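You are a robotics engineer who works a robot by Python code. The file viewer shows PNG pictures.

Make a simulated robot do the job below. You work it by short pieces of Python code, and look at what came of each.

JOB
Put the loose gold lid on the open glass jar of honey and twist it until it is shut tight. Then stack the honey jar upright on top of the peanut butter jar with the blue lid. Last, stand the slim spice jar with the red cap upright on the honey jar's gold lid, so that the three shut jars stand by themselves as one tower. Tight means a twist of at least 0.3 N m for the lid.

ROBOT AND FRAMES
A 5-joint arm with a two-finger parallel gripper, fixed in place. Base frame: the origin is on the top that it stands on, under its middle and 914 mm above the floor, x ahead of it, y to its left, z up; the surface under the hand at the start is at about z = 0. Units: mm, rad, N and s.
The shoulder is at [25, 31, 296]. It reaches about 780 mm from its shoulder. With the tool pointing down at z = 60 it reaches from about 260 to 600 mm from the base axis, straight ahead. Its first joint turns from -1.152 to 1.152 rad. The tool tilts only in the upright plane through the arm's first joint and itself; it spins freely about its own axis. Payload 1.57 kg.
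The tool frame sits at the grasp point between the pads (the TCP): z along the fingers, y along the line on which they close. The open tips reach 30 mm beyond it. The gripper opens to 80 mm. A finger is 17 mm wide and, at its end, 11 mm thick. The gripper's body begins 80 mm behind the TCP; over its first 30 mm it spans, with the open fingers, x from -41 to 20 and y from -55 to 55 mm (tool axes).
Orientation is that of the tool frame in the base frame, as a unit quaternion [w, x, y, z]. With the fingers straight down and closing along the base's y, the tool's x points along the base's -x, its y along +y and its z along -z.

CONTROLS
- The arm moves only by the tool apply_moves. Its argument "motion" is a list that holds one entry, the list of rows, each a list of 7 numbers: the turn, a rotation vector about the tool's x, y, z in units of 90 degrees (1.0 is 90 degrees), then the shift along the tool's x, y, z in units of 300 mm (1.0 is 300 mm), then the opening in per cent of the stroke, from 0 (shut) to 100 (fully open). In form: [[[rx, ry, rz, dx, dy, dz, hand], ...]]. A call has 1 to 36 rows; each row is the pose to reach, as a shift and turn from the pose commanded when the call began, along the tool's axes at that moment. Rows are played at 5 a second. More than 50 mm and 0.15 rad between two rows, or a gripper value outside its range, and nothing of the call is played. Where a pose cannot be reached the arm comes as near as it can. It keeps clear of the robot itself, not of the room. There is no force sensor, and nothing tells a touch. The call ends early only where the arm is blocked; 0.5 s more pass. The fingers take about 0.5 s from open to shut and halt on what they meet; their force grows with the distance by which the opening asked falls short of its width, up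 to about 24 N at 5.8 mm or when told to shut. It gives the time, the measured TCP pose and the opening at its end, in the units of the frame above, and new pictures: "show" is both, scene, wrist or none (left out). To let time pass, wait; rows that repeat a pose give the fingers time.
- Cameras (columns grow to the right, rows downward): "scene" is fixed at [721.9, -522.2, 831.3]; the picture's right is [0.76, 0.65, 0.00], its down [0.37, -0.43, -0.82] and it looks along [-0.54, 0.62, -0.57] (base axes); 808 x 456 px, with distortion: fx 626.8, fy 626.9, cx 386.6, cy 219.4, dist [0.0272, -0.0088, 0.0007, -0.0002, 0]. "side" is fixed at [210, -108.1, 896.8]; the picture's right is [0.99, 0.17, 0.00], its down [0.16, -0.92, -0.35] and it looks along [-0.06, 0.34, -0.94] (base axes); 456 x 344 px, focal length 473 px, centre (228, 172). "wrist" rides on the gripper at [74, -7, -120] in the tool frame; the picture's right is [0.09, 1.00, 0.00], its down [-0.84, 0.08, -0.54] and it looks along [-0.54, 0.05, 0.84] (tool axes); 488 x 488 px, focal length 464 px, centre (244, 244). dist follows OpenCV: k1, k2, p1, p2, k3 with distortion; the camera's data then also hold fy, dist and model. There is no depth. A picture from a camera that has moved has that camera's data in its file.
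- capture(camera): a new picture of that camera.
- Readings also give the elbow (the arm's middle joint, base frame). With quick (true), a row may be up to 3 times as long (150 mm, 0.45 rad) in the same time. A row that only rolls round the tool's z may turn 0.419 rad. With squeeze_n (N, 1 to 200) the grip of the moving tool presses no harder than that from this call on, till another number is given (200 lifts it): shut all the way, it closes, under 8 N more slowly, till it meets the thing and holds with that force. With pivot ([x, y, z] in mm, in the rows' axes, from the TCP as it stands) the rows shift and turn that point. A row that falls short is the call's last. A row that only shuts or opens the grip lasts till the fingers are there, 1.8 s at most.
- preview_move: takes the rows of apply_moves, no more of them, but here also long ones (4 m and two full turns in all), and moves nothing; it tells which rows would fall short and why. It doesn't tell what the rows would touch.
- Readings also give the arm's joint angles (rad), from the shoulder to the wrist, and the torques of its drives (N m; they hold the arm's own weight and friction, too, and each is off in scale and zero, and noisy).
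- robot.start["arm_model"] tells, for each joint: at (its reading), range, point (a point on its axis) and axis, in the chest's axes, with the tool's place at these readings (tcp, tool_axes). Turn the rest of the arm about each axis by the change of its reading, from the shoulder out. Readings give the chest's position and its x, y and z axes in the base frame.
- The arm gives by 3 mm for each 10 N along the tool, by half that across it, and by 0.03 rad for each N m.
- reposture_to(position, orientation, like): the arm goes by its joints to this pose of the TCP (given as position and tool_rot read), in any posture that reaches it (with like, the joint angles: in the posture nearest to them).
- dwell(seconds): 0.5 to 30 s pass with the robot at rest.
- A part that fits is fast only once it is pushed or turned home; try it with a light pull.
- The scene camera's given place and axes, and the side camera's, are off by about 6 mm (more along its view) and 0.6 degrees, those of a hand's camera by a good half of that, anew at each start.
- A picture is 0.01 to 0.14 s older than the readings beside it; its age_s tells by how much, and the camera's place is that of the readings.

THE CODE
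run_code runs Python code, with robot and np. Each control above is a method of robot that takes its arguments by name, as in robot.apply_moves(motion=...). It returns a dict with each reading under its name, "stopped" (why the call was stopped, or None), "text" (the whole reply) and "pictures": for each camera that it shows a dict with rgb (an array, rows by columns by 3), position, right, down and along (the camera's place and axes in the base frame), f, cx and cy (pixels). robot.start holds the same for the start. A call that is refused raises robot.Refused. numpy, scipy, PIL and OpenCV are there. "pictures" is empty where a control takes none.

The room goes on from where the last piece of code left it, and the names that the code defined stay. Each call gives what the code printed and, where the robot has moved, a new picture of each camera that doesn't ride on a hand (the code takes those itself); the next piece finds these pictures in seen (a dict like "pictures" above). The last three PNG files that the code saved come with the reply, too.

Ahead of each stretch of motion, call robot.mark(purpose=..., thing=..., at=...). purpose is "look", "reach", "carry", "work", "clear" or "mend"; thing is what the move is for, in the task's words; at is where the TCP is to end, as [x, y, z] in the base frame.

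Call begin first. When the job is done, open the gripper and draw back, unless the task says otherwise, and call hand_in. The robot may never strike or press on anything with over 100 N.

Request:
begin()

```text
The code runs in /workdir/runs/start0.
time: 0.0
position: [200.8, 252.3, 317.3]
tool_rot: [-0.001, -0.001, 1.0, 0.001]
gripper_width: 80.2
joint angles: [-0.901, -0.166, 0.0, 1.89, 0.0, 1.419, 0.901]
joint torques: [-0.06, -4.43, -0.02, -2.61, 0.07, 0.04, 0.02]
elbow: [10.2, 14.5, 554.6]
chest position: [-0.5, 0.2, 296.3]
chest axes: [[1.0, -0.0002, 0.0], [0.0002, 1.0, 0.0], [0.0, 0.0, 1.0]]
at 0 s; pictures: scene, side
```

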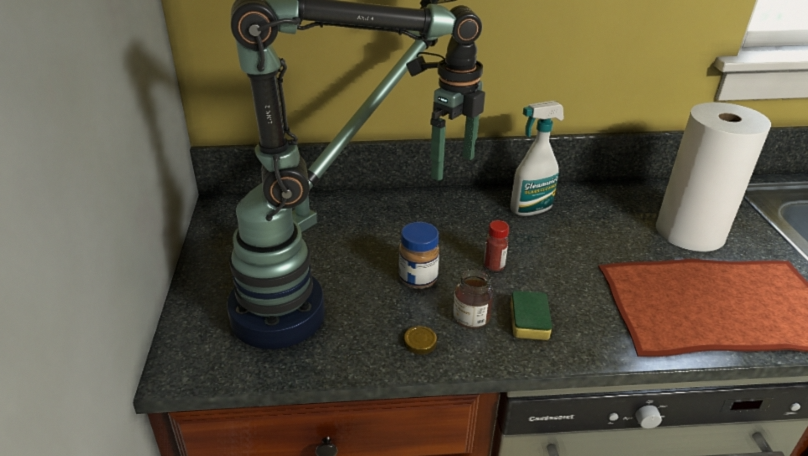

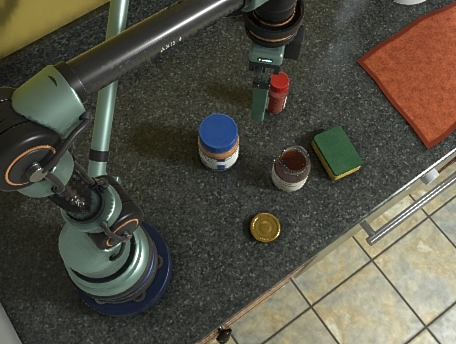

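```python
import pprint, cv2
from PIL import Image
s=robot.start
for k,v in s.items():
    if k!='pictures': print(k, v)
for c,p in s['pictures'].items():
    print(c, {k:(v if k!='rgb' else v.shape) for k,v in p.items()})
w=robot.capture(camera='wrist')
print(w.keys())
for c,p in w['pictures'].items():
    print(c, {k:(v if k!='rgb' else v.shape) for k,v in p.items()})
def crop(p,box,sc,name):
    im=Image.fromarray(p['rgb']).crop(box); im=im.resize((im.width*sc,im.height*sc),Image.BICUBIC); im.save(name)
crop(s['pictures']['scene'],(380,200,580,370),6,'a.png')
crop(s['pictures']['side'],(180,60,380,260),5,'b.png')
crop(w['pictures']['wrist'],(0,0,488,488),2,'c.png')
```

```text
stopped None
text time: 0.0
position: [200.8, 252.3, 317.3]
tool_rot: [-0.001, -0.001, 1.0, 0.001]
gripper_width: 80.2
joint angles: [-0.901, -0.166, 0.0, 1.89, 0.0, 1.419, 0.901]
joint torques: [-0.06, -4.43, -0.02, -2.61, 0.07, 0.04, 0.02]
elbow: [10.2, 14.5, 554.6]
chest position: [-0.5, 0.2, 296.3]
chest axes: [[1.0, -0.0002, 0.0], [0.0002, 1.0, 0.0], [0.0, 0.0, 1.0]]
time 0.0
position [200.8, 252.3, 317.3]
tool_rot [-0.001, -0.001, 1.0, 0.001]
gripper_width 80.2
joint angles [-0.901, -0.166, 0.0, 1.89, 0.0, 1.419, 0.901]
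joint torques [-0.06, -4.43, -0.02, -2.61, 0.07, 0.04, 0.02]
elbow [10.2, 14.5, 554.6]
chest position [-0.5, 0.2, 296.3]
chest axes [[1.0, -0.0002, 0.0], [0.0002, 1.0, 0.0], [0.0, 0.0, 1.0]]
arm_model {'at': [-0.89972, -0.16598, 0.0, 1.88932, 0.0, 1.41825, 0.89989], 'range': [[-1.11701, 1.11701], [-1.46608, 2.05949], [0.0, 0.0], [0.03491, 2.56563], [0.0, 0.0], [-1.8675, 2.16421], [-3.00197, 3.00197]], 'point': [[0.0, 0.0, -106.0], [24.9, 31.3, 0.0], [16.9, 21.3, 76.2], [13.0, 16.4, 258.0], [74.7, 94.1, 266.9], [201.1, 253.3, 235.7], [201.1, 253.3, 175.7]], 'axis': [[0.0, 0.0, -1.0], [-0.7832, 0.6218, 0.0], [0.0, 0.0, 0.0], [-0.7832, 0.6218, 0.0], [0.0, 0.0, 0.0], [-0.7832, 0.6218, 0.0], [0.0, 0.0001, -1.0]], 'slides': [False, False, False, False, False, False, False], 'tcp': [201.1, 253.3, 20.7], 'tool_axes': [[-1.0, 0.0001, 0.0], [0.0001, 1.0, 0.0001], [0.0, 0.0001, -1.0]]}
scene {'position': array([ 721.9, -522.2,  831.3]), 'right': array([0.7563, 0.6542, 0.    ]), 'down': array([ 0.3704, -0.4282, -0.8243]), 'along': array([-0.5392,  0.6234, -0.5662]), 'f': 626.8, 'cx': 386.6, 'cy': 219.4, 'fy': 626.9, 'dist': array([ 0.0272, -0.0088,  0.0007, -0.0002,  0.    ]), 'model': 'radial', 'age_s': 0.087, 'rgb': (456, 808, 3)}
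wrist {'position': array([127.4, 245.8, 436.9]), 'right': array([-9.270e-02,  9.957e-01,  1.000e-04]), 'down': array([0.8375, 0.0779, 0.5408]), 'along': array([ 0.5385,  0.0502, -0.8411]), 'f': 463.8, 'cx': 244.0, 'cy': 244.0, 'age_s': 0.029, 'rgb': (488, 488, 3)}
side {'position': array([ 210. , -108.1,  896.8]), 'right': array([0.9857, 0.1683, 0.    ]), 'down': array([ 0.1578, -0.9246, -0.3468]), 'along': array([-0.0584,  0.3418, -0.9379]), 'f': 472.6, 'cx': 228.0, 'cy': 172.0, 'age_s': 0.101, 'rgb': (344, 456, 3)}
dict_keys(['stopped', 'text', 'taken', 'pictures'])
wrist {'position': array([127.4, 245.8, 436.9]), 'right': array([-9.270e-02,  9.957e-01,  1.000e-04]), 'down': array([0.8375, 0.0779, 0.5408]), 'along': array([ 0.5385,  0.0502, -0.8411]), 'f': 463.8, 'cx': 244.0, 'cy': 244.0, 'age_s': 0.029, 'rgb': (488, 488, 3)}
at 0 s; pictures: a.png, b.png, c.png
```

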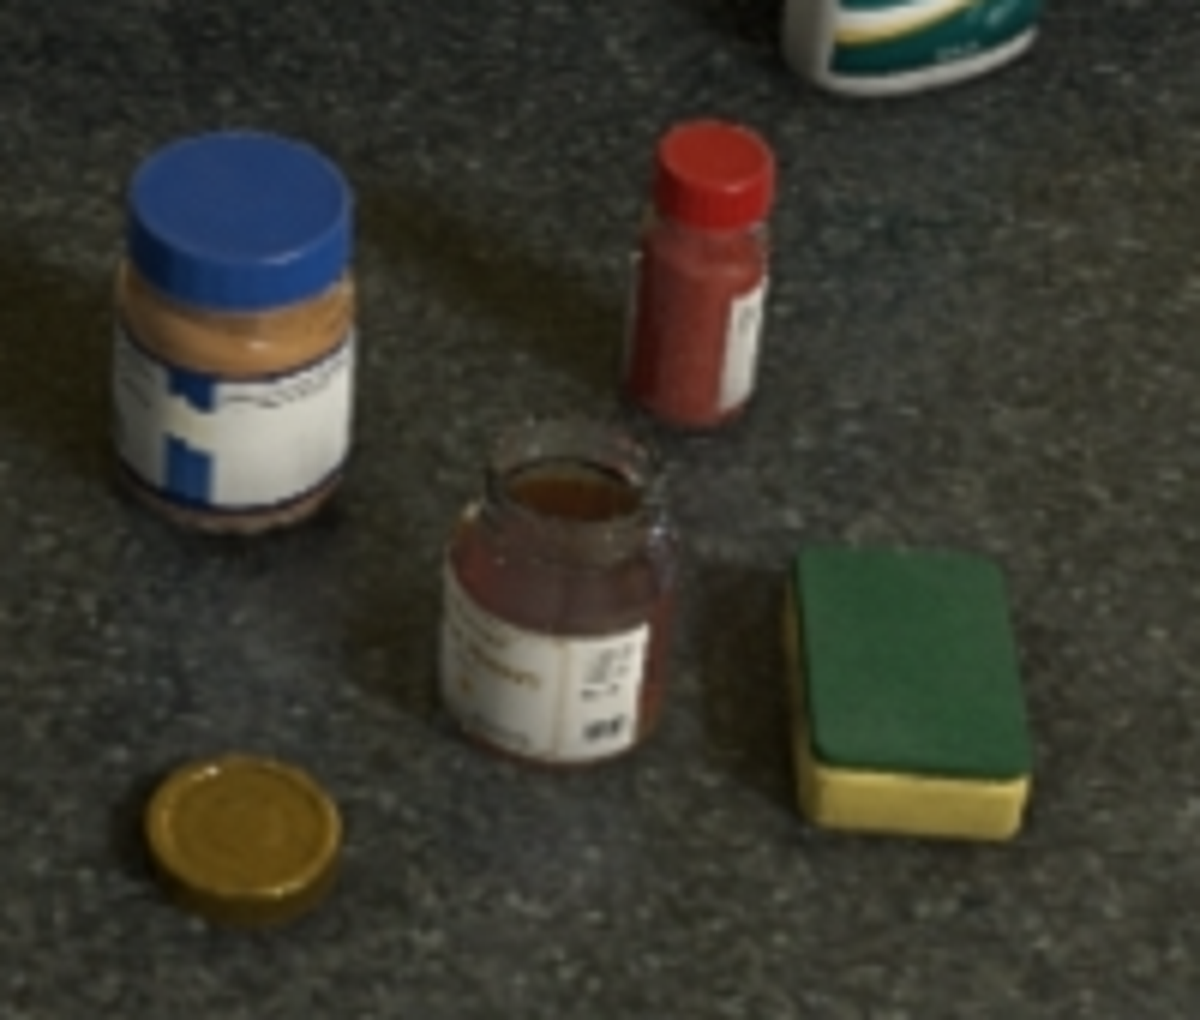

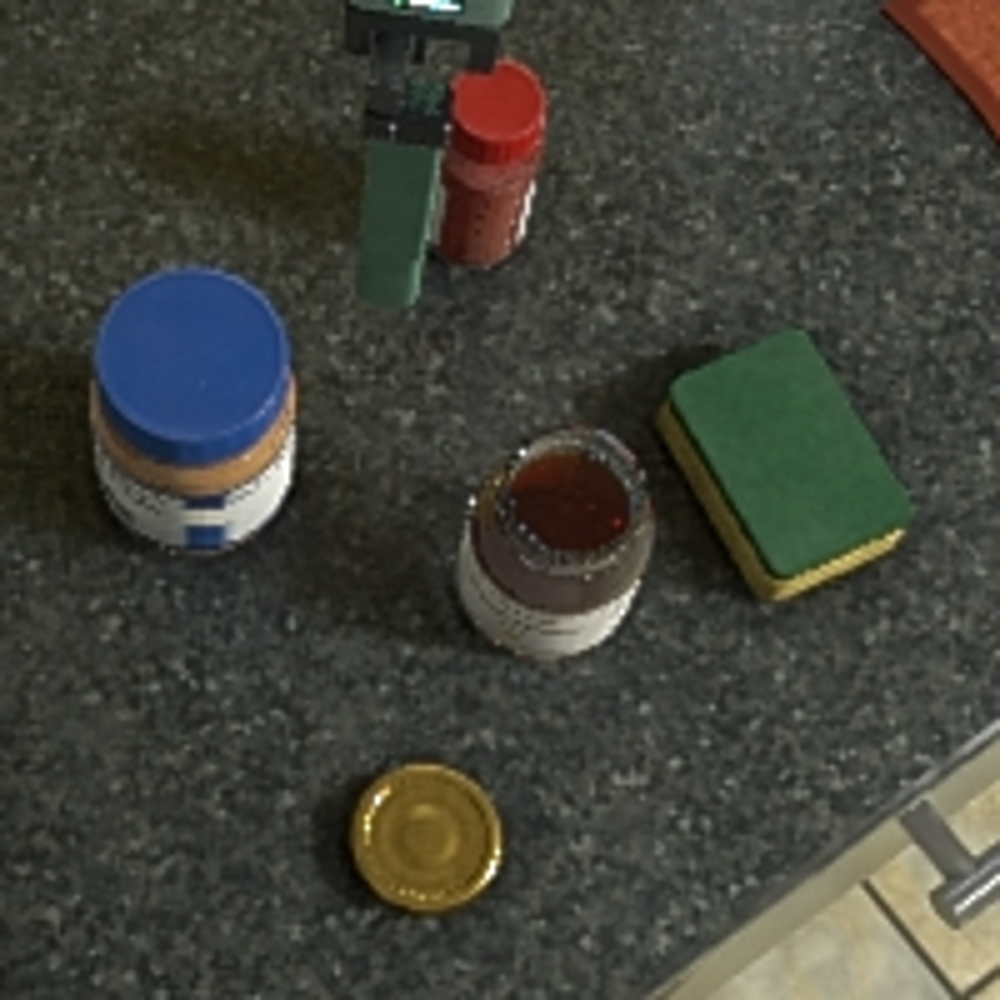

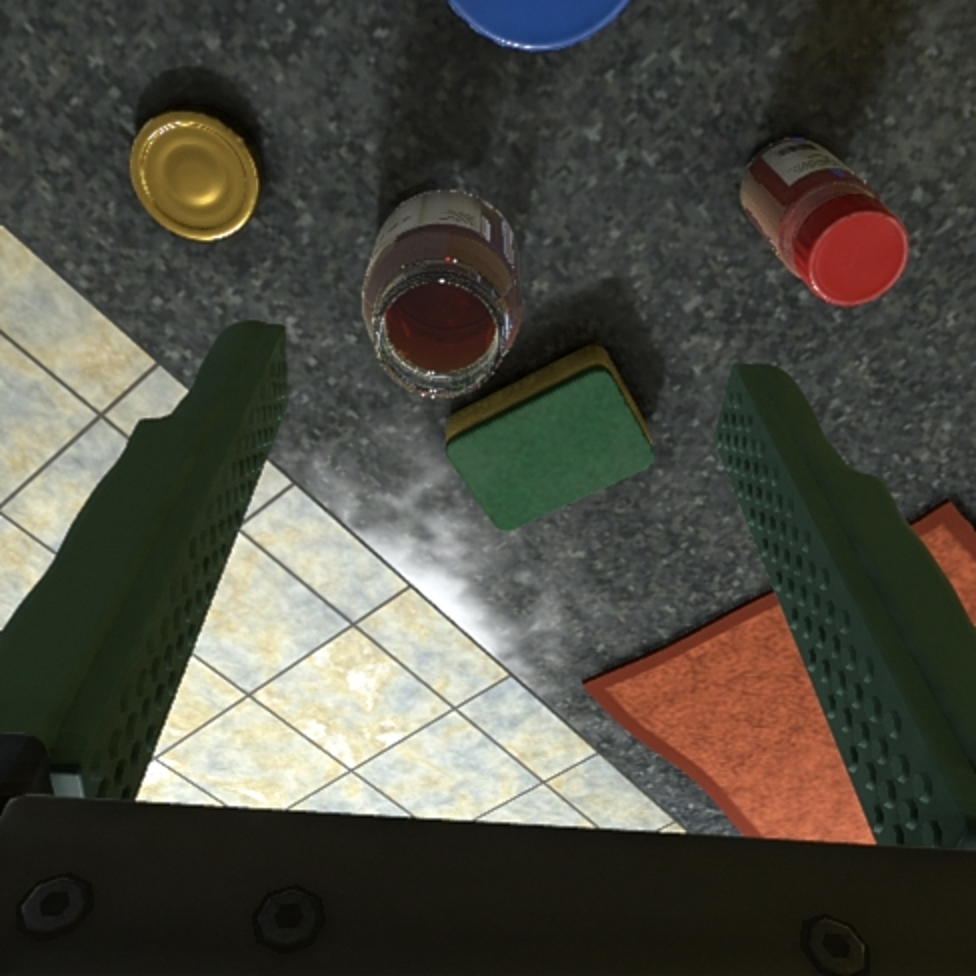

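```python
from scipy.spatial.transform import Rotation as Rot
from scipy.optimize import least_squares
P0=dict(s['pictures'])
def proj(p,X):
    X=np.atleast_2d(np.array(X,float))-p['position']
    x=X@p['right']/(X@p['along']); y=X@p['down']/(X@p['along'])
    if 'dist' in p and p['dist'] is not None:
        k1,k2,p1,p2,k3=p['dist']; r2=x*x+y*y; rad=1+k1*r2+k2*r2**2+k3*r2**3
        x,y=x*rad+2*p1*x*y+p2*(r2+2*x*x), y*rad+p1*(r2+2*y*y)+2*p2*x*y
    return np.stack([p['f']*x+p['cx'],p.get('fy',p['f'])*y+p['cy']],1)
def ray(p,uv):
    x=(uv[0]-p['cx'])/p['f']; y=(uv[1]-p['cy'])/p.get('fy',p['f'])
    if 'dist' in p:
        q=cv2.undistortPoints(np.array([[[x,y]]],float),np.eye(3),np.array(p['dist']))[0,0]; x,y=q
    d=p['along']+x*p['right']+y*p['down']; return d/np.linalg.norm(d)
def onz(p,uv,z):
    d=ray(p,uv); return p['position']+d*(z-p['position'][2])/d[2]
def tri(obs):
    A=np.zeros((3,3)); b=np.zeros(3)
    for p,uv in obs:
        d=ray(p,uv); M=np.eye(3)-np.outer(d,d); A+=M; b+=M@p['position']
    X=np.linalg.solve(A,b)
    return X,[np.round(proj(p,X)[0]-uv,1) for p,uv in obs]
sc=lambda u,v:np.array([380+u/6,200+v/6]); sd=lambda u,v:np.array([180+u/5,60+v/5]); wr=lambda u,v:np.array([u/2,v/2])
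S,D,W=P0['scene'],P0['side'],P0['wrist']
for n,o in dict(blue=[(S,sc(241,198)),(D,sd(192,355))],red=[(S,sc(714,157)),(D,sd(497,100)),(W,wr(857,257))],
  honey=[(S,sc(573,470)),(D,sd(573,497)),(W,wr(438,337))],gold=[(S,sc(244,826)),(D,sd(427,835)),(W,wr(195,177))],
  sp1=[(S,sc(797,548)),(D,sd(670,385)),(W,wr(606,364))],sp2=[(S,sc(1030,775)),(D,sd(914,512)),(W,wr(506,532))]).items():
    print(n,*tri(o)); print('   ',tri(o[:2])[0])
crop(P0['wrist'],(170,80,280,210),8,'a.png')
crop(P0['wrist'],(50,40,150,140),8,'b.png')
crop(P0['scene'],(440,260,510,335),12,'c.png')
```

```text
blue [135.43521987 246.75348296 135.35130145] [array([-2.2,  0.7]), array([ 1.8, -1.7])]
    [135.43521987 246.75348296 135.35130145]
red [225.86103254 383.69136432 117.09830689] [array([-2.1,  1.9]), array([ 0.4, -3.6]), array([-3.8,  3.1])]
    [229.25205466 375.71264323 124.84822892]
honey [274.70941877 235.25802626 102.7854878 ] [array([-1.2,  2.7]), array([ 0.3, -5. ]), array([-6.2,  0.6])]
    [277.60502753 224.724672   114.89559156]
gold [243.6924065  122.14733663  20.44589297] [array([-0.5,  2.6]), array([ 0.4, -4.3]), array([-6.2, -1.3])]
    [246.13553576 113.54149794  33.48793316]
sp1 [310.68725183 314.82984473  40.28304316] [array([-1.6,  2.6]), array([-0.5, -4.2]), array([-4. ,  2.8])]
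    [314.17963203 303.58385792  53.59679533]
sp2 [413.2604321  278.57502677  34.90972266] [array([-1.6,  2.5]), array([ 0.3, -3.9]), array([-3.3,  1.1])]
    [414.33087088 269.83386016  45.34960347]
at 0 s; pictures: a.png, b.png, c.png
```

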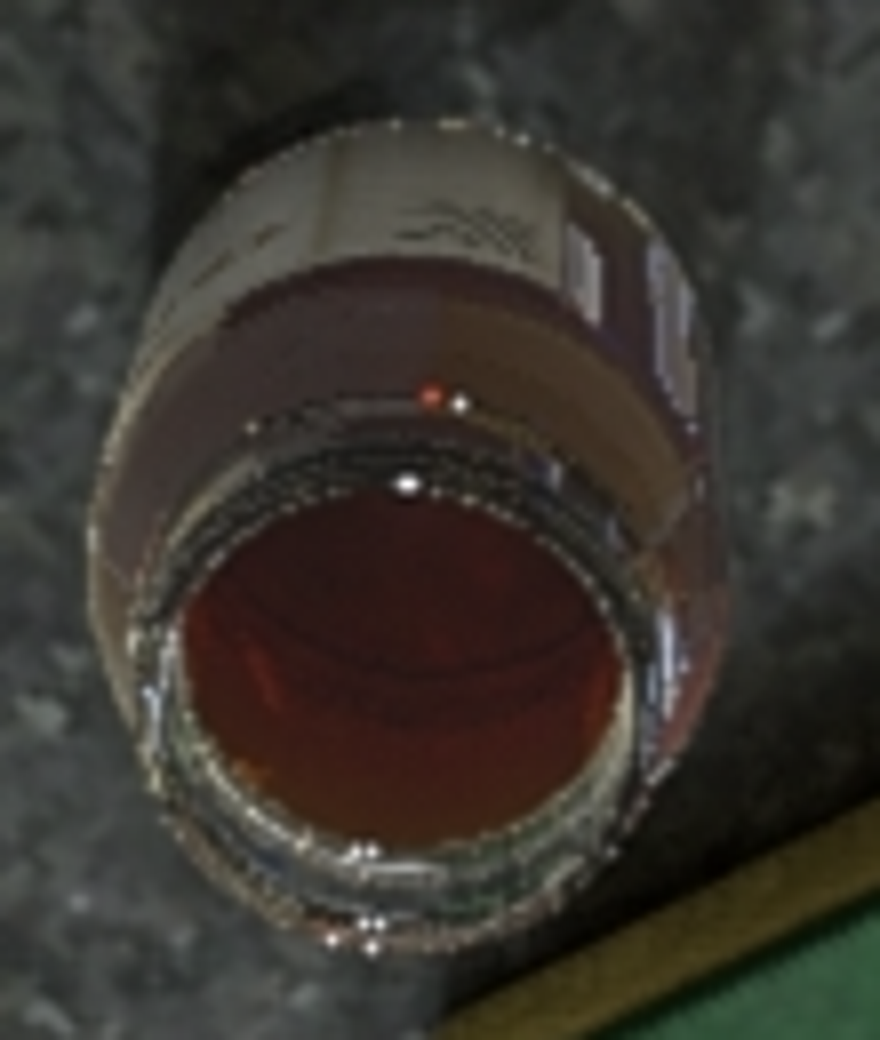

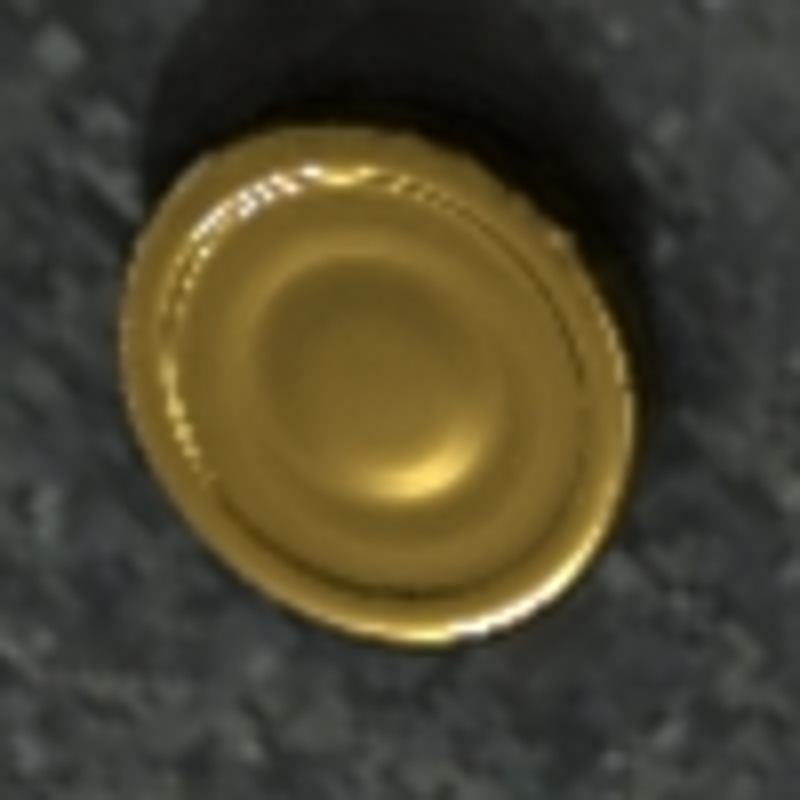

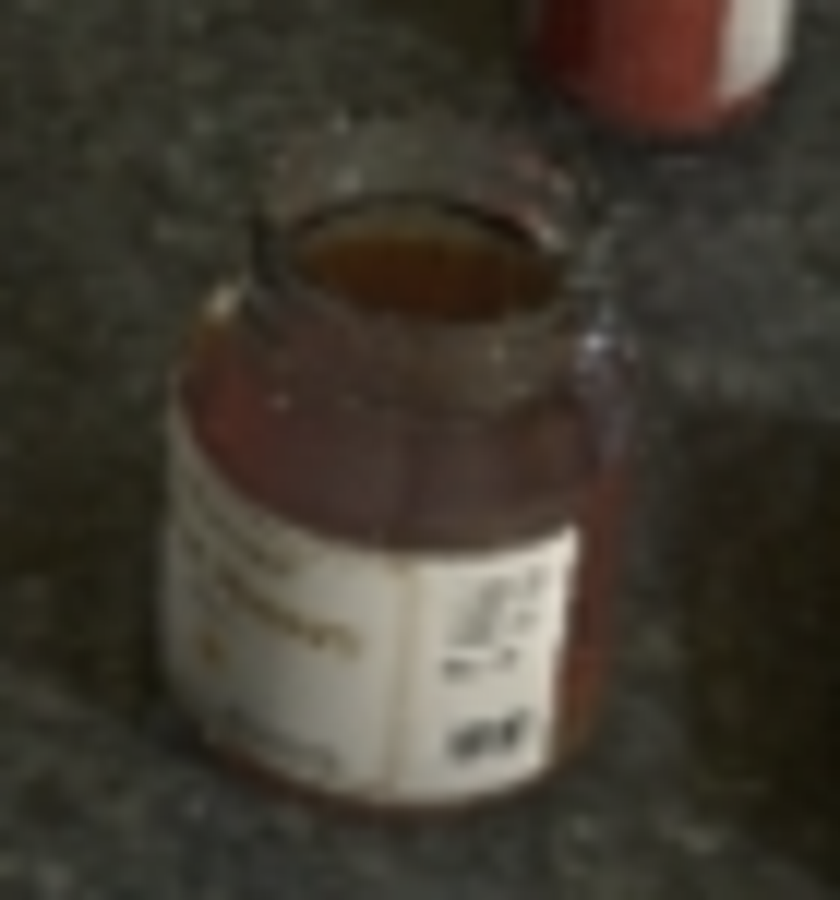

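```python
def quat2R(q): return Rot.from_quat([q[1],q[2],q[3],q[0]])
def Rdown(yaw): return Rot.from_rotvec([0,0,yaw])*Rot.from_matrix(np.diag([-1.,1,-1]))
cmd={'p':np.array([201.1,253.3,317.0]),'R':Rdown(0),'yaw':0.0}
def rows_for(poses,p0=None,R0=None):
    p0=cmd['p'] if p0 is None else p0; R0=cmd['R'] if R0 is None else R0
    rows=[]
    for p,R,h in poses:
        rv=(R0.inv()*R).as_rotvec()/(np.pi/2); d=R0.inv().apply(np.array(p,float)-p0)/300
        rows.append([float(x) for x in list(rv)+list(d)+[h]])
    return rows
for name,p,yaw in [('lid',[244,122,32],2.5),('jar',[275,235,120],3.0),('pb',[135,247,230],1.07),('pbtop',[135,247,370],1.07),('pbtop2',[135,247,400],1.07),('spice',[226,384,100],1.04)]:
    r=robot.preview_move(motion=[rows_for([(p,Rdown(yaw),100)])])
    print(name,r['text'])
crop(P0['scene'],(200,0,520,240),4,'a.png')
crop(P0['side'],(0,0,330,240),4,'b.png')
def ortho(p,x0,x1,y0,y1,res,z=0):
    xs=np.arange(x0,x1,res); ys=np.arange(y1,y0,-res); X,Y=np.meshgrid(xs,ys)
    uv=proj(p,np.stack([X.ravel(),Y.ravel(),np.full(X.size,z)],1)).reshape(X.shape+(2,)).astype(np.float32)-0.5
    return cv2.remap(p['rgb'],uv[...,0],uv[...,1],cv2.INTER_CUBIC)
Image.fromarray(np.clip(np.hstack([ortho(p,100,500,50,500,0.8) for p in (S,D,W)])*1.6,0,255).astype(np.uint8)).save('c.png')
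```

```text
lid every row is in reach
jar every row is in reach
pb every row is in reach
pbtop every row is in reach
pbtop2 every row is in reach
spice every row is in reach
at 0 s; pictures: scene, side, a.png, b.png, c.png
```

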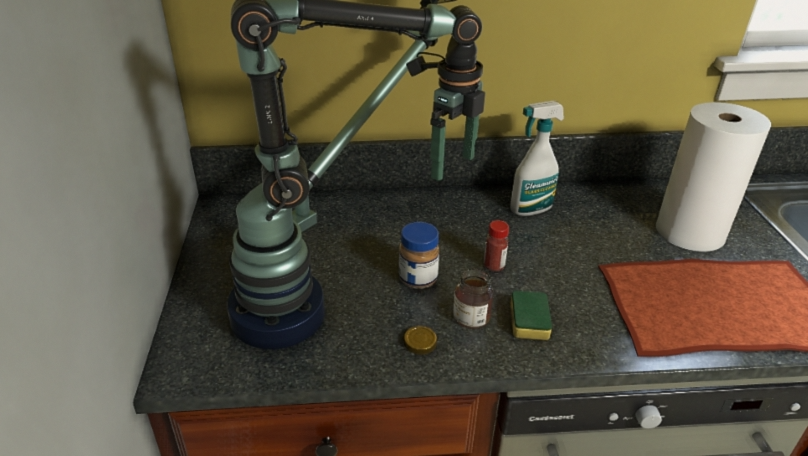

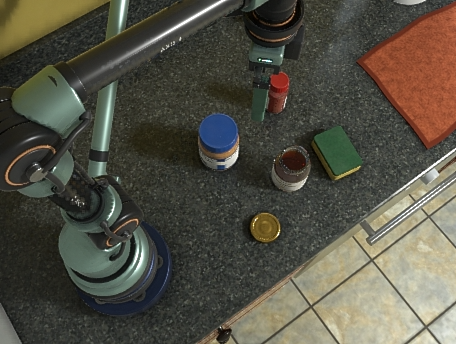

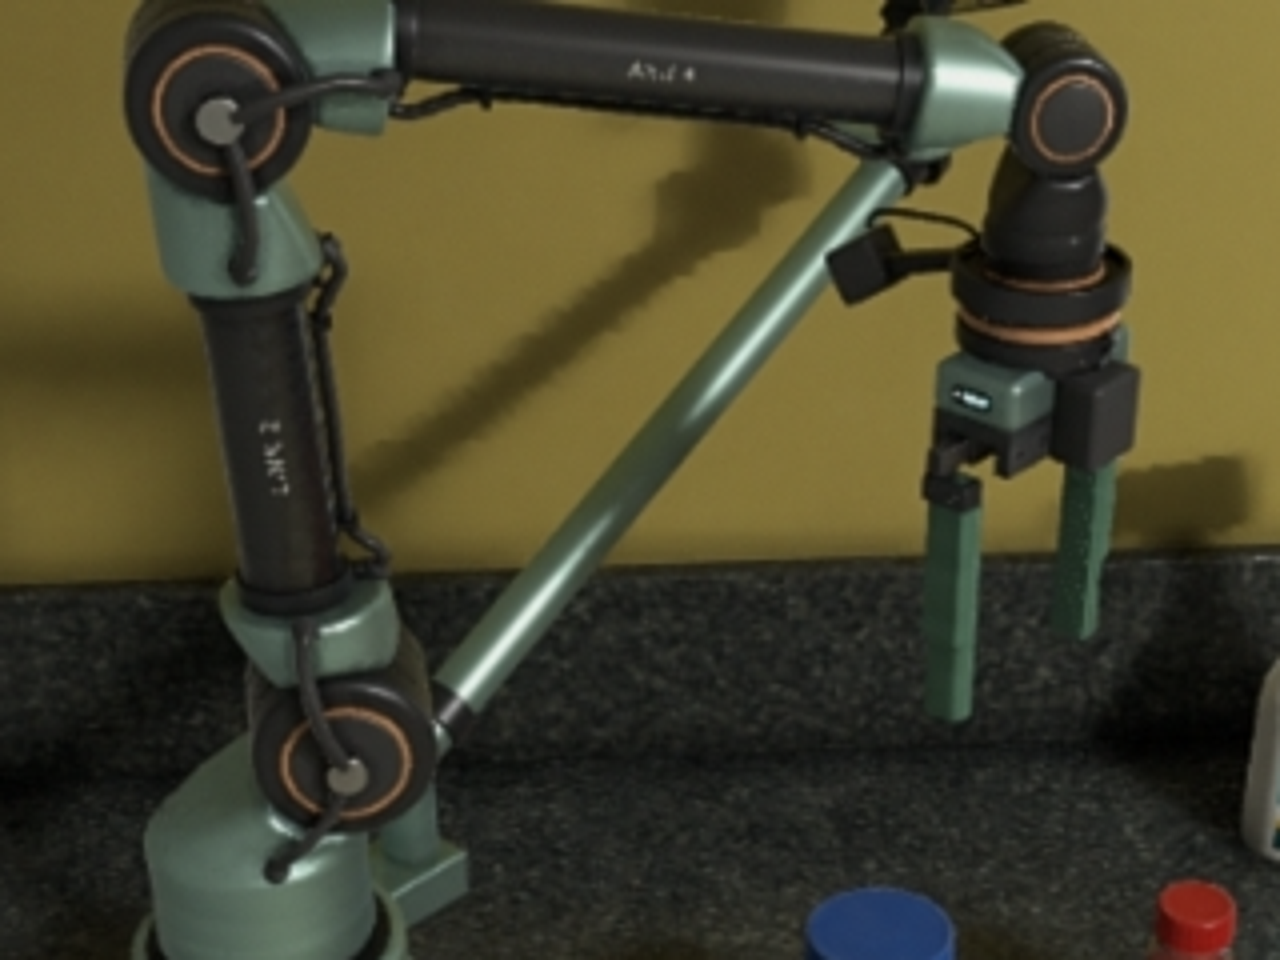

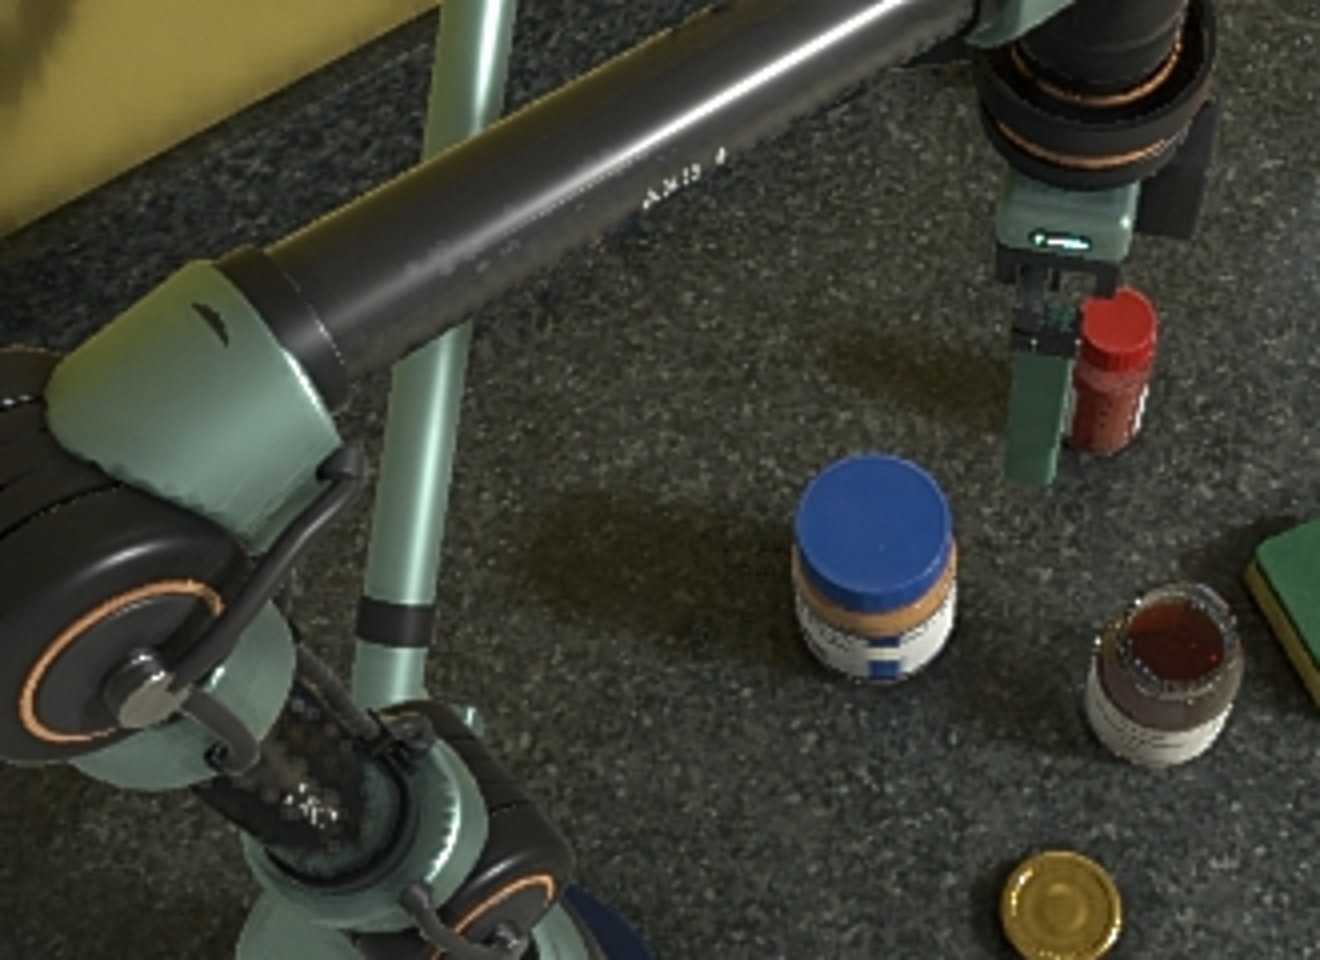

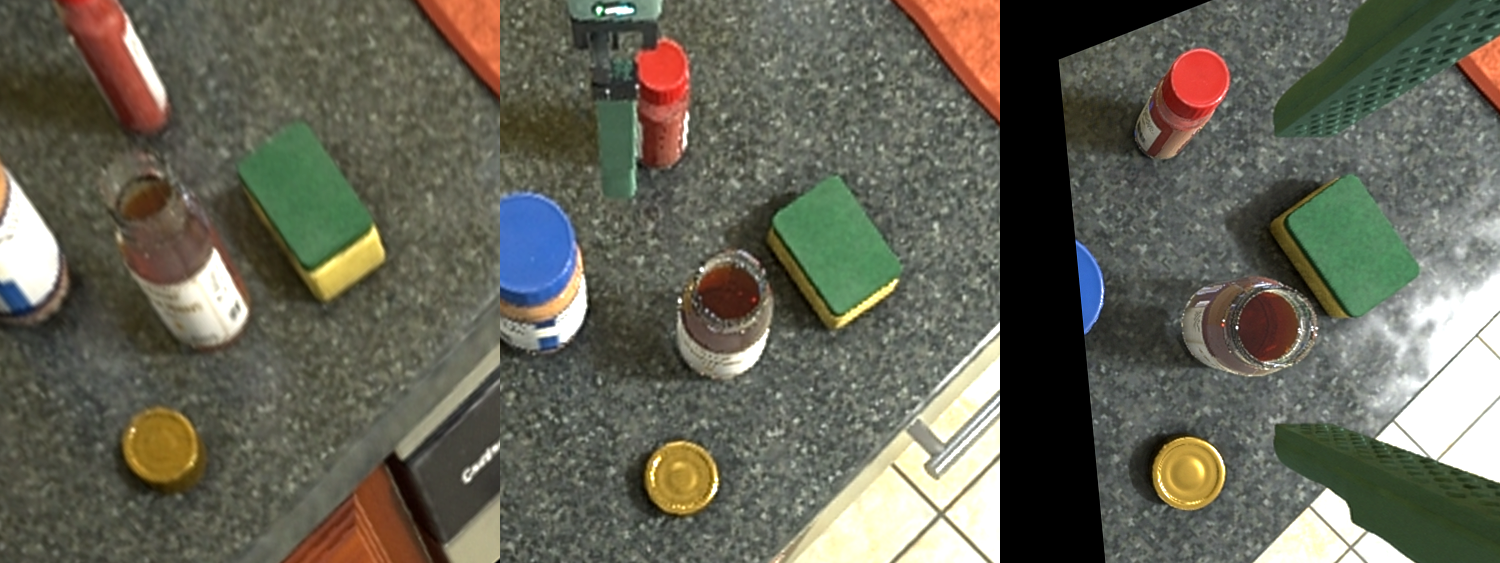

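```python
LOG=[]
cmd['h']=100
def yaw_of(r):
    R=quat2R(r['tool_rot']).as_matrix(); return np.arctan2(-R[1,0],-R[0,0])
def mkrows(pts):
    # pts: list of (p,yaw,hand), tool straight down
    R0=Rdown(cmd['yaw']); rows=[]
    for p,y,h in pts:
        d=R0.inv().apply(np.array(p,float)-cmd['p'])/300
        rows.append([0.,0.,float(-(y-cmd['yaw'])/(np.pi/2))]+[float(x) for x in d]+[float(h)])
    return rows
def play(pts,show='wrist',**kw):
    r=robot.apply_moves(motion=[mkrows(pts)],show=show,**kw)
    cmd['p']=np.array(pts[-1][0],float); cmd['yaw']=pts[-1][1]; cmd['h']=pts[-1][2]; cmd['R']=Rdown(cmd['yaw'])
    LOG.append(r)
    print('t',r['time'],'stopped',r['stopped'],'cmd',np.round(cmd['p'],1),round(cmd['yaw'],3),'| pos',r['position'],'yaw',round(yaw_of(r),3),'w',r['gripper_width'],'\n  q',r['joint angles'],'\n  tau',r['joint torques'], 'rot',r['tool_rot'])
    return r
def line(p1,y1,h1,n,ease=True):
    p0=cmd['p'];y0=cmd['yaw'];h0=cmd['h']; out=[]
    for i in range(1,n+1):
        t=i/n
        if ease: t=0.6*t+0.4*(3*t*t-2*t**3)
        out.append((p0+(np.array(p1,float)-p0)*t,y0+(y1-y0)*t,h0+(h1-h0)*t))
    return out
robot.mark(purpose='reach',thing='gold lid',at=[245,121,32])
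r1=play(line([224,190,235],1.5,100,13))
crop(r1['pictures']['wrist'],(0,0,488,488),2,'a.png')
```

```text
t 3.1 stopped None cmd [224. 190. 235.] 1.5 | pos [222.6, 190.7, 234.0] yaw 1.501 w 80.2 
  q [-0.703, -0.216, 0.0, 2.211, 0.0, 1.147, -0.799] 
  tau [0.34, -4.3, 0.0, -2.39, 0.04, 0.1, 0.05] rot [0.0, -0.682, 0.731, 0.0]
at 3 s; pictures: scene, side, a.png
```

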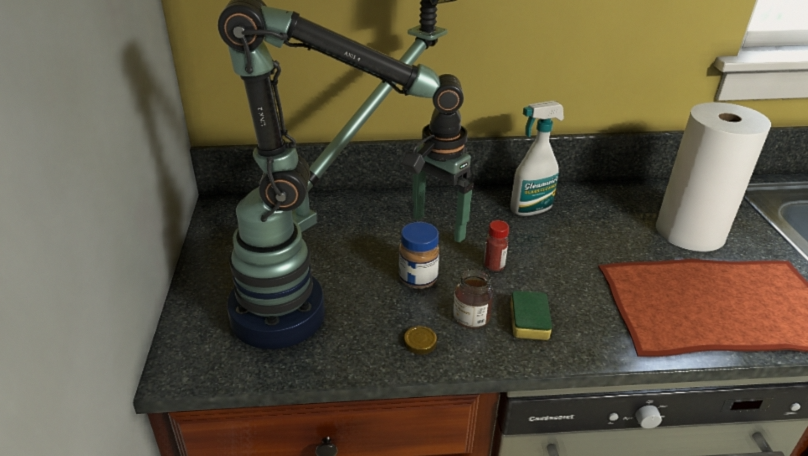

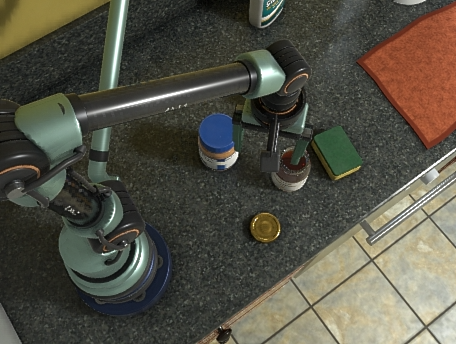

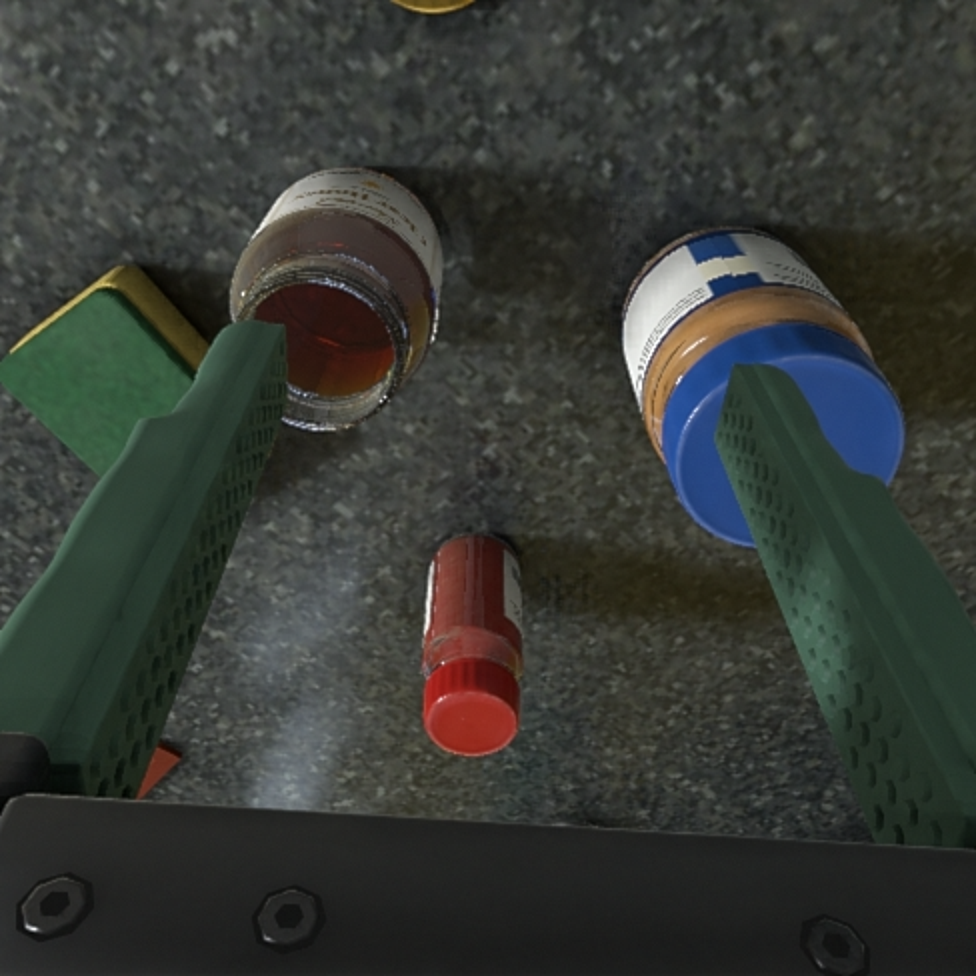

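```python
F1=dict(seen)
r2=play(line([241,136,140],2.7,100,11))
crop(r2['pictures']['wrist'],(0,0,488,488),2,'a.png')
```

```text
t 5.7 stopped None cmd [241. 136. 140.] 2.7 | pos [240.6, 135.7, 139.4] yaw 2.702 w 80.2 
  q [-0.515, -0.058, 0.0, 2.429, 0.0, 0.77, -2.187] 
  tau [0.2, -4.69, 0.15, -1.95, 0.04, 0.01, 0.04] rot [-0.001, 0.976, -0.218, 0.0]
at 6 s; pictures: scene, side, a.png
```

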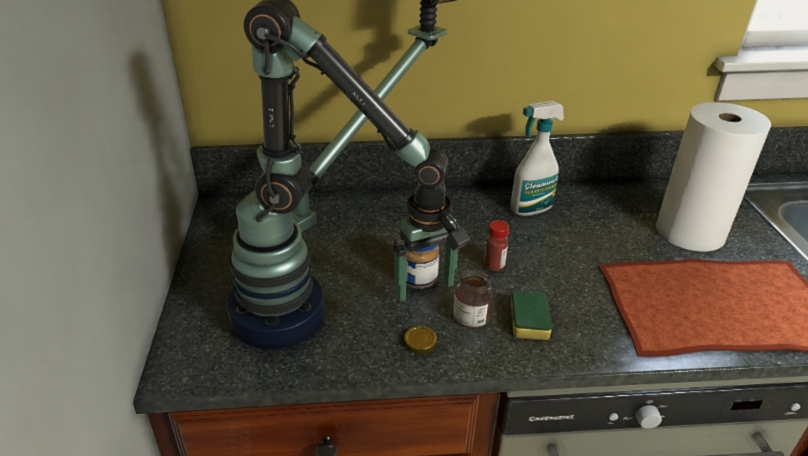

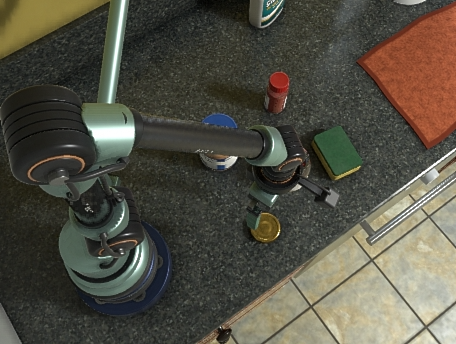

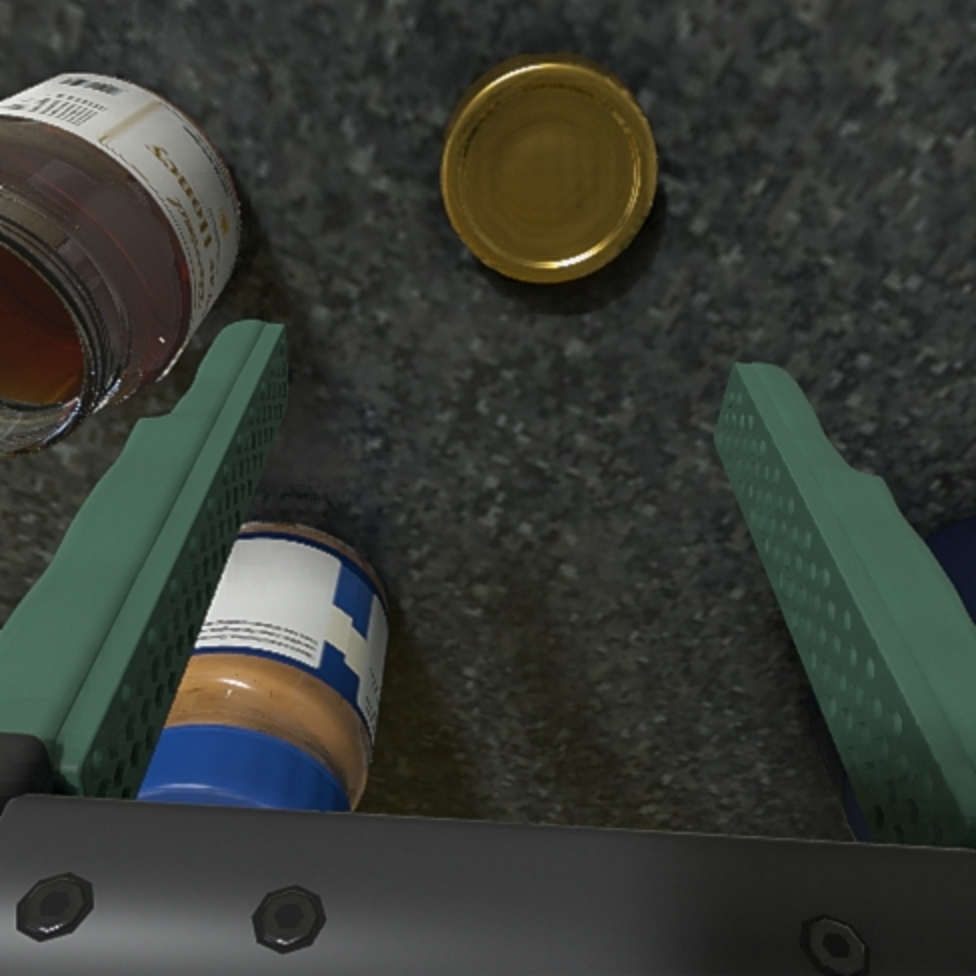

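```python
F2=dict(seen)
WR=[dict(s),r1,r2]
def toolpose(r): return np.array(r['position'],float),quat2R(r['tool_rot'])
for r in WR:
    p,R=toolpose(r); c=r['pictures']['wrist']
    print(np.round(R.inv().apply(c['position']-p),2), np.round(R.inv().apply(np.array([c['right'],c['down'],c['along']])),4).tolist())
def gray(a): return cv2.cvtColor(a,cv2.COLOR_RGB2GRAY).astype(np.float32)
def countermask(p,wrist):
    a=cv2.GaussianBlur(p['rgb'],(0,0),1.5).astype(float); mx=a.max(2); mn=a.min(2)
    m=((mx-mn)<20)&(mx<125)&(mx>18)
    m=m.astype(np.uint8)
    if wrist:
        cv2.fillPoly(m,[np.array([[0,305],[60,205],[105,155],[148,155],[148,210],[75,395],[430,418],[353,220],[362,176],[395,178],[448,235],[488,290],[488,488],[0,488]])],0)
    return cv2.erode(m,np.ones((3,3),np.uint8))
def orth2(p,m,box,res):
    x0,x1,y0,y1=box
    xs=np.arange(x0,x1,res); ys=np.arange(y1,y0,-res); X,Y=np.meshgrid(xs,ys)
    pts=np.stack([X.ravel(),Y.ravel(),np.zeros(X.size)],1)
    front=((pts-p['position'])@p['along']>10).reshape(X.shape)
    uv=proj(p,pts).reshape(X.shape+(2,)).astype(np.float32)-0.5
    g=cv2.remap(gray(p['rgb']),uv[...,0],uv[...,1],cv2.INTER_CUBIC); mm=cv2.remap(m,uv[...,0],uv[...,1],cv2.INTER_NEAREST)*front
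    return g,mm.astype(np.uint8)
def match(pa,ma,pb,mb,box=(60,480,20,480),res=0.6,half=24,srch=24,blur=1.2,thr=0.55,step=24):
    ga,A=orth2(pa,ma,box,res); gb,B=orth2(pb,mb,box,res)
    f=lambda g:cv2.GaussianBlur(g,(0,0),blur)-cv2.GaussianBlur(g,(0,0),8)
    ga=f(ga);gb=f(gb); out=[]
    H,Wd=ga.shape
    for i in range(half+srch,H-half-srch-1,step):
        for j in range(half+srch,Wd-half-srch-1,step):
            if A[i-half:i+half+1,j-half:j+half+1].mean()<0.97 or B[i-half:i+half+1,j-half:j+half+1].mean()<0.97: continue
            c=cv2.matchTemplate(gb[i-half-srch:i+half+srch+1,j-half-srch:j+half+srch+1],ga[i-half:i+half+1,j-half:j+half+1],cv2.TM_CCOEFF_NORMED)
            k=np.unravel_index(c.argmax(),c.shape)
            if c.max()<thr or min(k)==0 or max(k)==2*srch: continue
            sub=lambda a,b,c_:0.5*(a-c_)/(a-2*b+c_)
            di=k[0]-srch+sub(c[k[0]-1,k[1]],c[k],c[k[0]+1,k[1]]); dj=k[1]-srch+sub(c[k[0],k[1]-1],c[k],c[k[0],k[1]+1])
            Xa=[box[0]+j*res,box[3]-i*res,0]; Xb=[box[0]+(j+dj)*res,box[3]-(i+di)*res,0]
            out.append((proj(pa,Xa)[0],proj(pb,Xb)[0],c.max(),np.array(Xb)-Xa))
    return out
cams={'w0':WR[0]['pictures']['wrist'],'w1':r1['pictures']['wrist'],'w2':r2['pictures']['wrist'],'D':D,'S':S}
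masks={k:countermask(v,k[0]=='w') for k,v in cams.items()}
M={}
ks=list(cams)
for i,a in enumerate(ks):
    for b in ks[i+1:]:
        m=match(cams[a],masks[a],cams[b],masks[b],srch=30,blur=1.2 if b[0]=='w' else 2.0,half=24 if b[0]=='w' else 32,thr=0.55)
        M[a,b]=m
        if m: print(a,b,len(m),np.round(np.median([x[2] for x in m]),2),np.round(np.median([x[3] for x in m],0),1),np.round(np.std([x[3] for x in m],0),1))
```

```text
[  73.65   -6.11 -119.47] [[0.0907, 0.9959, 0.0021], [-0.8366, 0.0773, -0.5423], [-0.5403, 0.0474, 0.8401]]
[  73.27   -7.29 -120.9 ] [[0.0924, 0.9957, -0.0003], [-0.837, 0.0775, -0.5416], [-0.5393, 0.0503, 0.8406]]
[  72.97   -8.27 -121.22] [[0.091, 0.9958, -0.0028], [-0.8378, 0.0749, -0.5409], [-0.5384, 0.0516, 0.8411]]
w0 w1 99 0.97 [-3.6 -2.7  0. ] [0.2 0.6 0. ]
w0 w2 26 0.96 [-1.6 -6.9  0. ] [0.2 0.2 0. ]
w0 D 79 0.94 [-2.2 -9.5  0. ] [0.9 0.6 0. ]
w0 S 40 0.85 [-10.5  10.6   0. ] [2.7 2.8 0. ]
w1 w2 40 0.98 [ 2.6 -5.1  0. ] [0.4 0.2 0. ]
w1 D 127 0.95 [ 1.3 -7.1  0. ] [0.8 1.1 0. ]
w1 S 65 0.88 [-9.2 12.8  0. ] [3.4 2.1 0. ]
w2 D 62 0.96 [-2.2 -2.8  0. ] [1.2 0.4 0. ]
w2 S 29 0.92 [-12.8  16.7   0. ] [1.9 1.2 0. ]
at 6 s; pictures: none, as the robot has not moved
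```

```python
def camR(c): return np.array([c['right'],c['down'],c['along']]).T
c0=cams['w0']; Rtc=Rdown(0).as_matrix().T@camR(c0); print(Rtc.T)
for r in WR:
    c=r['pictures']['wrist']; Rt=camR(c)@Rtc.T
    print(c['position'],c['right'],c['down'],c['along'])
    print('  toolz',np.round(Rt[:,2],4),'yaw',np.arctan2(-Rt[1,0],-Rt[0,0]),'tcp',np.round(c['position']-Rt@np.array([73.7,-6.9,-120]),2),r['position'])
def adj(c,x):
    R=camR(c); c2=dict(c); c2['position']=c['position']+R@x[:3]
    R2=R@Rot.from_rotvec(x[3:6]).as_matrix(); c2['right'],c2['down'],c2['along']=R2.T; return c2
def rays(p,uv):
    uv=np.atleast_2d(np.array(uv,float))
    x=(uv[:,0]-p['cx'])/p['f']; y=(uv[:,1]-p['cy'])/p.get('fy',p['f'])
    if 'dist' in p:
        q=cv2.undistortPoints(np.stack([x,y],1)[:,None,:],np.eye(3),np.array(p['dist']))[:,0]; x,y=q.T
    d=p['along'][None]+x[:,None]*p['right']+y[:,None]*p['down']; return d/np.linalg.norm(d,axis=1)[:,None]
def onzs(p,uv,z):
    d=rays(p,uv); return p['position']+d*((z-p['position'][2])/d[:,2])[:,None]
def BA(cams,M,zsig=0.3,psig=0.3,rsig=0.0007):
    wk=[k for k in cams if k[0]=='w']
    MM={k:(np.array([x[0] for x in m]),np.array([x[1] for x in m])) for k,m in M.items() if m}
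    def build(x):
        C={}
        for i,k in enumerate(wk): C[k]=adj(adj(cams[k],x[19+6*i:25+6*i]),x[0:6])
        C['D']=adj(cams['D'],x[6:12]); C['S']=adj(cams['S'],x[12:18]); return C
    def res(x):
        C=build(x); o=[]
        for (a,b),(ua,ub) in MM.items():
            e=(onzs(C[a],ua,x[18])-onzs(C[b],ub,x[18]))[:,:2]/(0.15 if b[0]=='w' else (0.3 if b=='D' else 0.6))
            o.append(e.ravel())
        o.append(x[0:3]/3); o.append(x[3:6]/0.006); o.append(x[6:9]/6); o.append(x[9:12]/0.01); o.append(x[12:15]/6); o.append(x[15:18]/0.01); o.append([x[18]/zsig])
        for i in range(len(wk)): o.append(x[19+6*i:22+6*i]/psig); o.append(x[22+6*i:25+6*i]/rsig)
        return np.concatenate(o)
    n=19+6*len(wk)
    xs=np.concatenate([[1,1,1,.002,.002,.002]*3,[1],[1,1,1,.002,.002,.002]*len(wk)])
    sol=least_squares(res,np.zeros(n),loss='soft_l1',f_scale=2.0,x_scale=xs)
    x=sol.x; sdv=np.sqrt(np.diag(np.linalg.inv(sol.jac.T@sol.jac)))
    np.set_printoptions(suppress=True,precision=4,linewidth=160)
    print('wrist',x[:6],'+-',sdv[:6]); print('side',x[6:12],'+-',sdv[6:12]); print('scene',x[12:18],'+-',sdv[12:18]); print('z',x[18],sdv[18]); print(x[19:].reshape(-1,6))
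    C=build(x)
    for (a,b),(ua,ub) in MM.items():
        e=(onzs(C[a],ua,x[18])-onzs(C[b],ub,x[18]))[:,:2]; print(a,b,np.round(np.median(np.abs(e),0),2),end='; ')
    print()
    return x,C
XB,C=BA(cams,M)
```

```text
[[ 9.270e-02  9.957e-01 -1.000e-04]
 [-8.375e-01  7.790e-02 -5.408e-01]
 [-5.385e-01  5.020e-02  8.411e-01]]
[127.4 245.8 436.9] [-9.270e-02  9.957e-01  1.000e-04] [0.8375 0.0779 0.5408] [ 0.5385  0.0502 -0.8411]
  toolz [ 0.     -0.     -0.9999] yaw -2.7440499684622518e-05 tcp [201.1  252.7  316.91] [200.8, 252.3, 317.3]
[224.8 117.1 354.9] [-9.997e-01 -2.320e-02  3.000e-04] [-0.0193  0.8404  0.5416] [-0.0128  0.5415 -0.8406]
  toolz [-2.000e-04  1.000e-03 -9.999e-01] yaw 1.5011249951234469 tcp [223.02 191.22 234.98] [222.6, 190.7, 234.0]
[310.1 111.9 260.6] [-3.414e-01 -9.399e-01  8.000e-04] [-0.7903  0.2876  0.5411] [-0.5088  0.184  -0.841 ]
  toolz [-5.e-04 -7.e-04 -1.e+00] yaw 2.700335189681596 tcp [240.45 137.06 140.62] [240.6, 135.7, 139.4]
wrist [-4.0137 -2.6058 -3.3064 -0.0071  0.0028 -0.0058] +- [0.4771 0.4055 0.8819 0.0005 0.0021 0.0032]
side [ 1.4344  0.6801  5.4188  0.0054  0.0026 -0.0103] +- [1.4061 0.8705 2.2431 0.0009 0.0016 0.0036]
scene [ 1.8271  2.7561  9.8553 -0.0103 -0.001  -0.0059] +- [3.3361 1.3859 2.8489 0.001  0.0032 0.0023]
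z 0.017083810598082037 0.29882378433439116
[[ 0.2955 -0.1165  0.2936 -0.0004 -0.0003  0.0013]
 [-0.3209 -0.2021 -0.7962  0.0003  0.0003 -0.001 ]
 [-0.0157  0.3207  0.1964 -0.      0.0001 -0.0002]]
w0 w1 [0.04 0.03]; w0 w2 [0.03 0.02]; w0 D [0.04 0.05]; w0 S [0.15 0.11]; w1 w2 [0.02 0.02]; w1 D [0.05 0.05]; w1 S [0.12 0.11]; w2 D [0.05 0.06]; w2 S [0.11 0.12];
at 6 s; pictures: none, as the robot has not moved
```

```python
from PIL import ImageDraw
def circ(c,r,n=120):
    t=np.linspace(0,2*np.pi,n); return np.stack([c[0]+r*np.cos(t),c[1]+r*np.sin(t),np.full(n,c[2])],1)
def overlay(p,curves,box,scl,name=None,gain=1.0,dots=True):
    im=Image.fromarray(np.clip(p['rgb']*float(gain),0,255).astype(np.uint8)).crop(box); im=im.resize((im.width*scl,im.height*scl),Image.BICUBIC); d=ImageDraw.Draw(im)
    cols=['red','lime','cyan','magenta','yellow','white','orange']
    for i,cv in enumerate(curves):
        uv=(proj(p,cv)-np.array(box[:2]))*scl
        for u,v in uv: d.ellipse([u-1,v-1,u+1,v+1],fill=cols[i%7])
    if name: im.save(name)
    return im
def toolpts(c,pts):
    Rt=camR(c)@Rtc.T; t=c['position']-Rt@np.array([73.7,-6.9,-120]); return t+np.array(pts,float)@Rt.T
def seg(a,b,n=20): return np.linspace(a,b,n)
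fing=[]
for sy in (-1,1):
    fing.append(np.vstack([seg([8.5,40*sy,30],[-8.5,40*sy,30]),seg([8.5,40*sy,30],[8.5,40*sy,-40],60),seg([-8.5,40*sy,30],[-8.5,40*sy,-40],60),seg([8.5,40*sy,30],[8.5,51*sy,30])]))
overlay(C['w2'],[toolpts(cams['w2'],f) for f in fing],(80,130,420,330),4,'a.png',1.5)
for n,o in dict(blue=[('S',sc(241,198)),('D',sd(192,355))],red=[('S',sc(714,157)),('D',sd(497,100)),('w0',wr(857,257)),('w1',wr(471,722))],
  honey=[('S',sc(573,470)),('D',sd(573,497)),('w0',wr(438,339))],gold=[('S',sc(244,826)),('D',sd(427,835)),('w0',wr(195,177)),('w2',wr(549,172))]).items():
    print(n,*tri([(C[k],uv) for k,uv in o]))
crop(r2['pictures']['wrist'],(205,15,345,155),7,'b.png')
crop(r1['pictures']['wrist'],(100,75,240,225),7,'c.png')
```

```text
blue [132.6748 258.5033 111.2005] [array([-0.1,  0.1]), array([ 0.1, -0.1])]
red [227.2932 390.3846 101.2479] [array([0.1, 0.1]), array([-0.1,  0.2]), array([0.3, 0.5]), array([0.5, 0.3])]
honey [278.1629 236.0367  93.7643] [array([0.1, 0.2]), array([ 0.1, -0.4]), array([-0.8, -0.6])]
gold [248.0234 121.4314  12.2089] [array([0.1, 0.3]), array([0. , 0.4]), array([0.1, 0.7]), array([-0.5,  2.7])]
at 6 s; pictures: a.png, b.png, c.png
```

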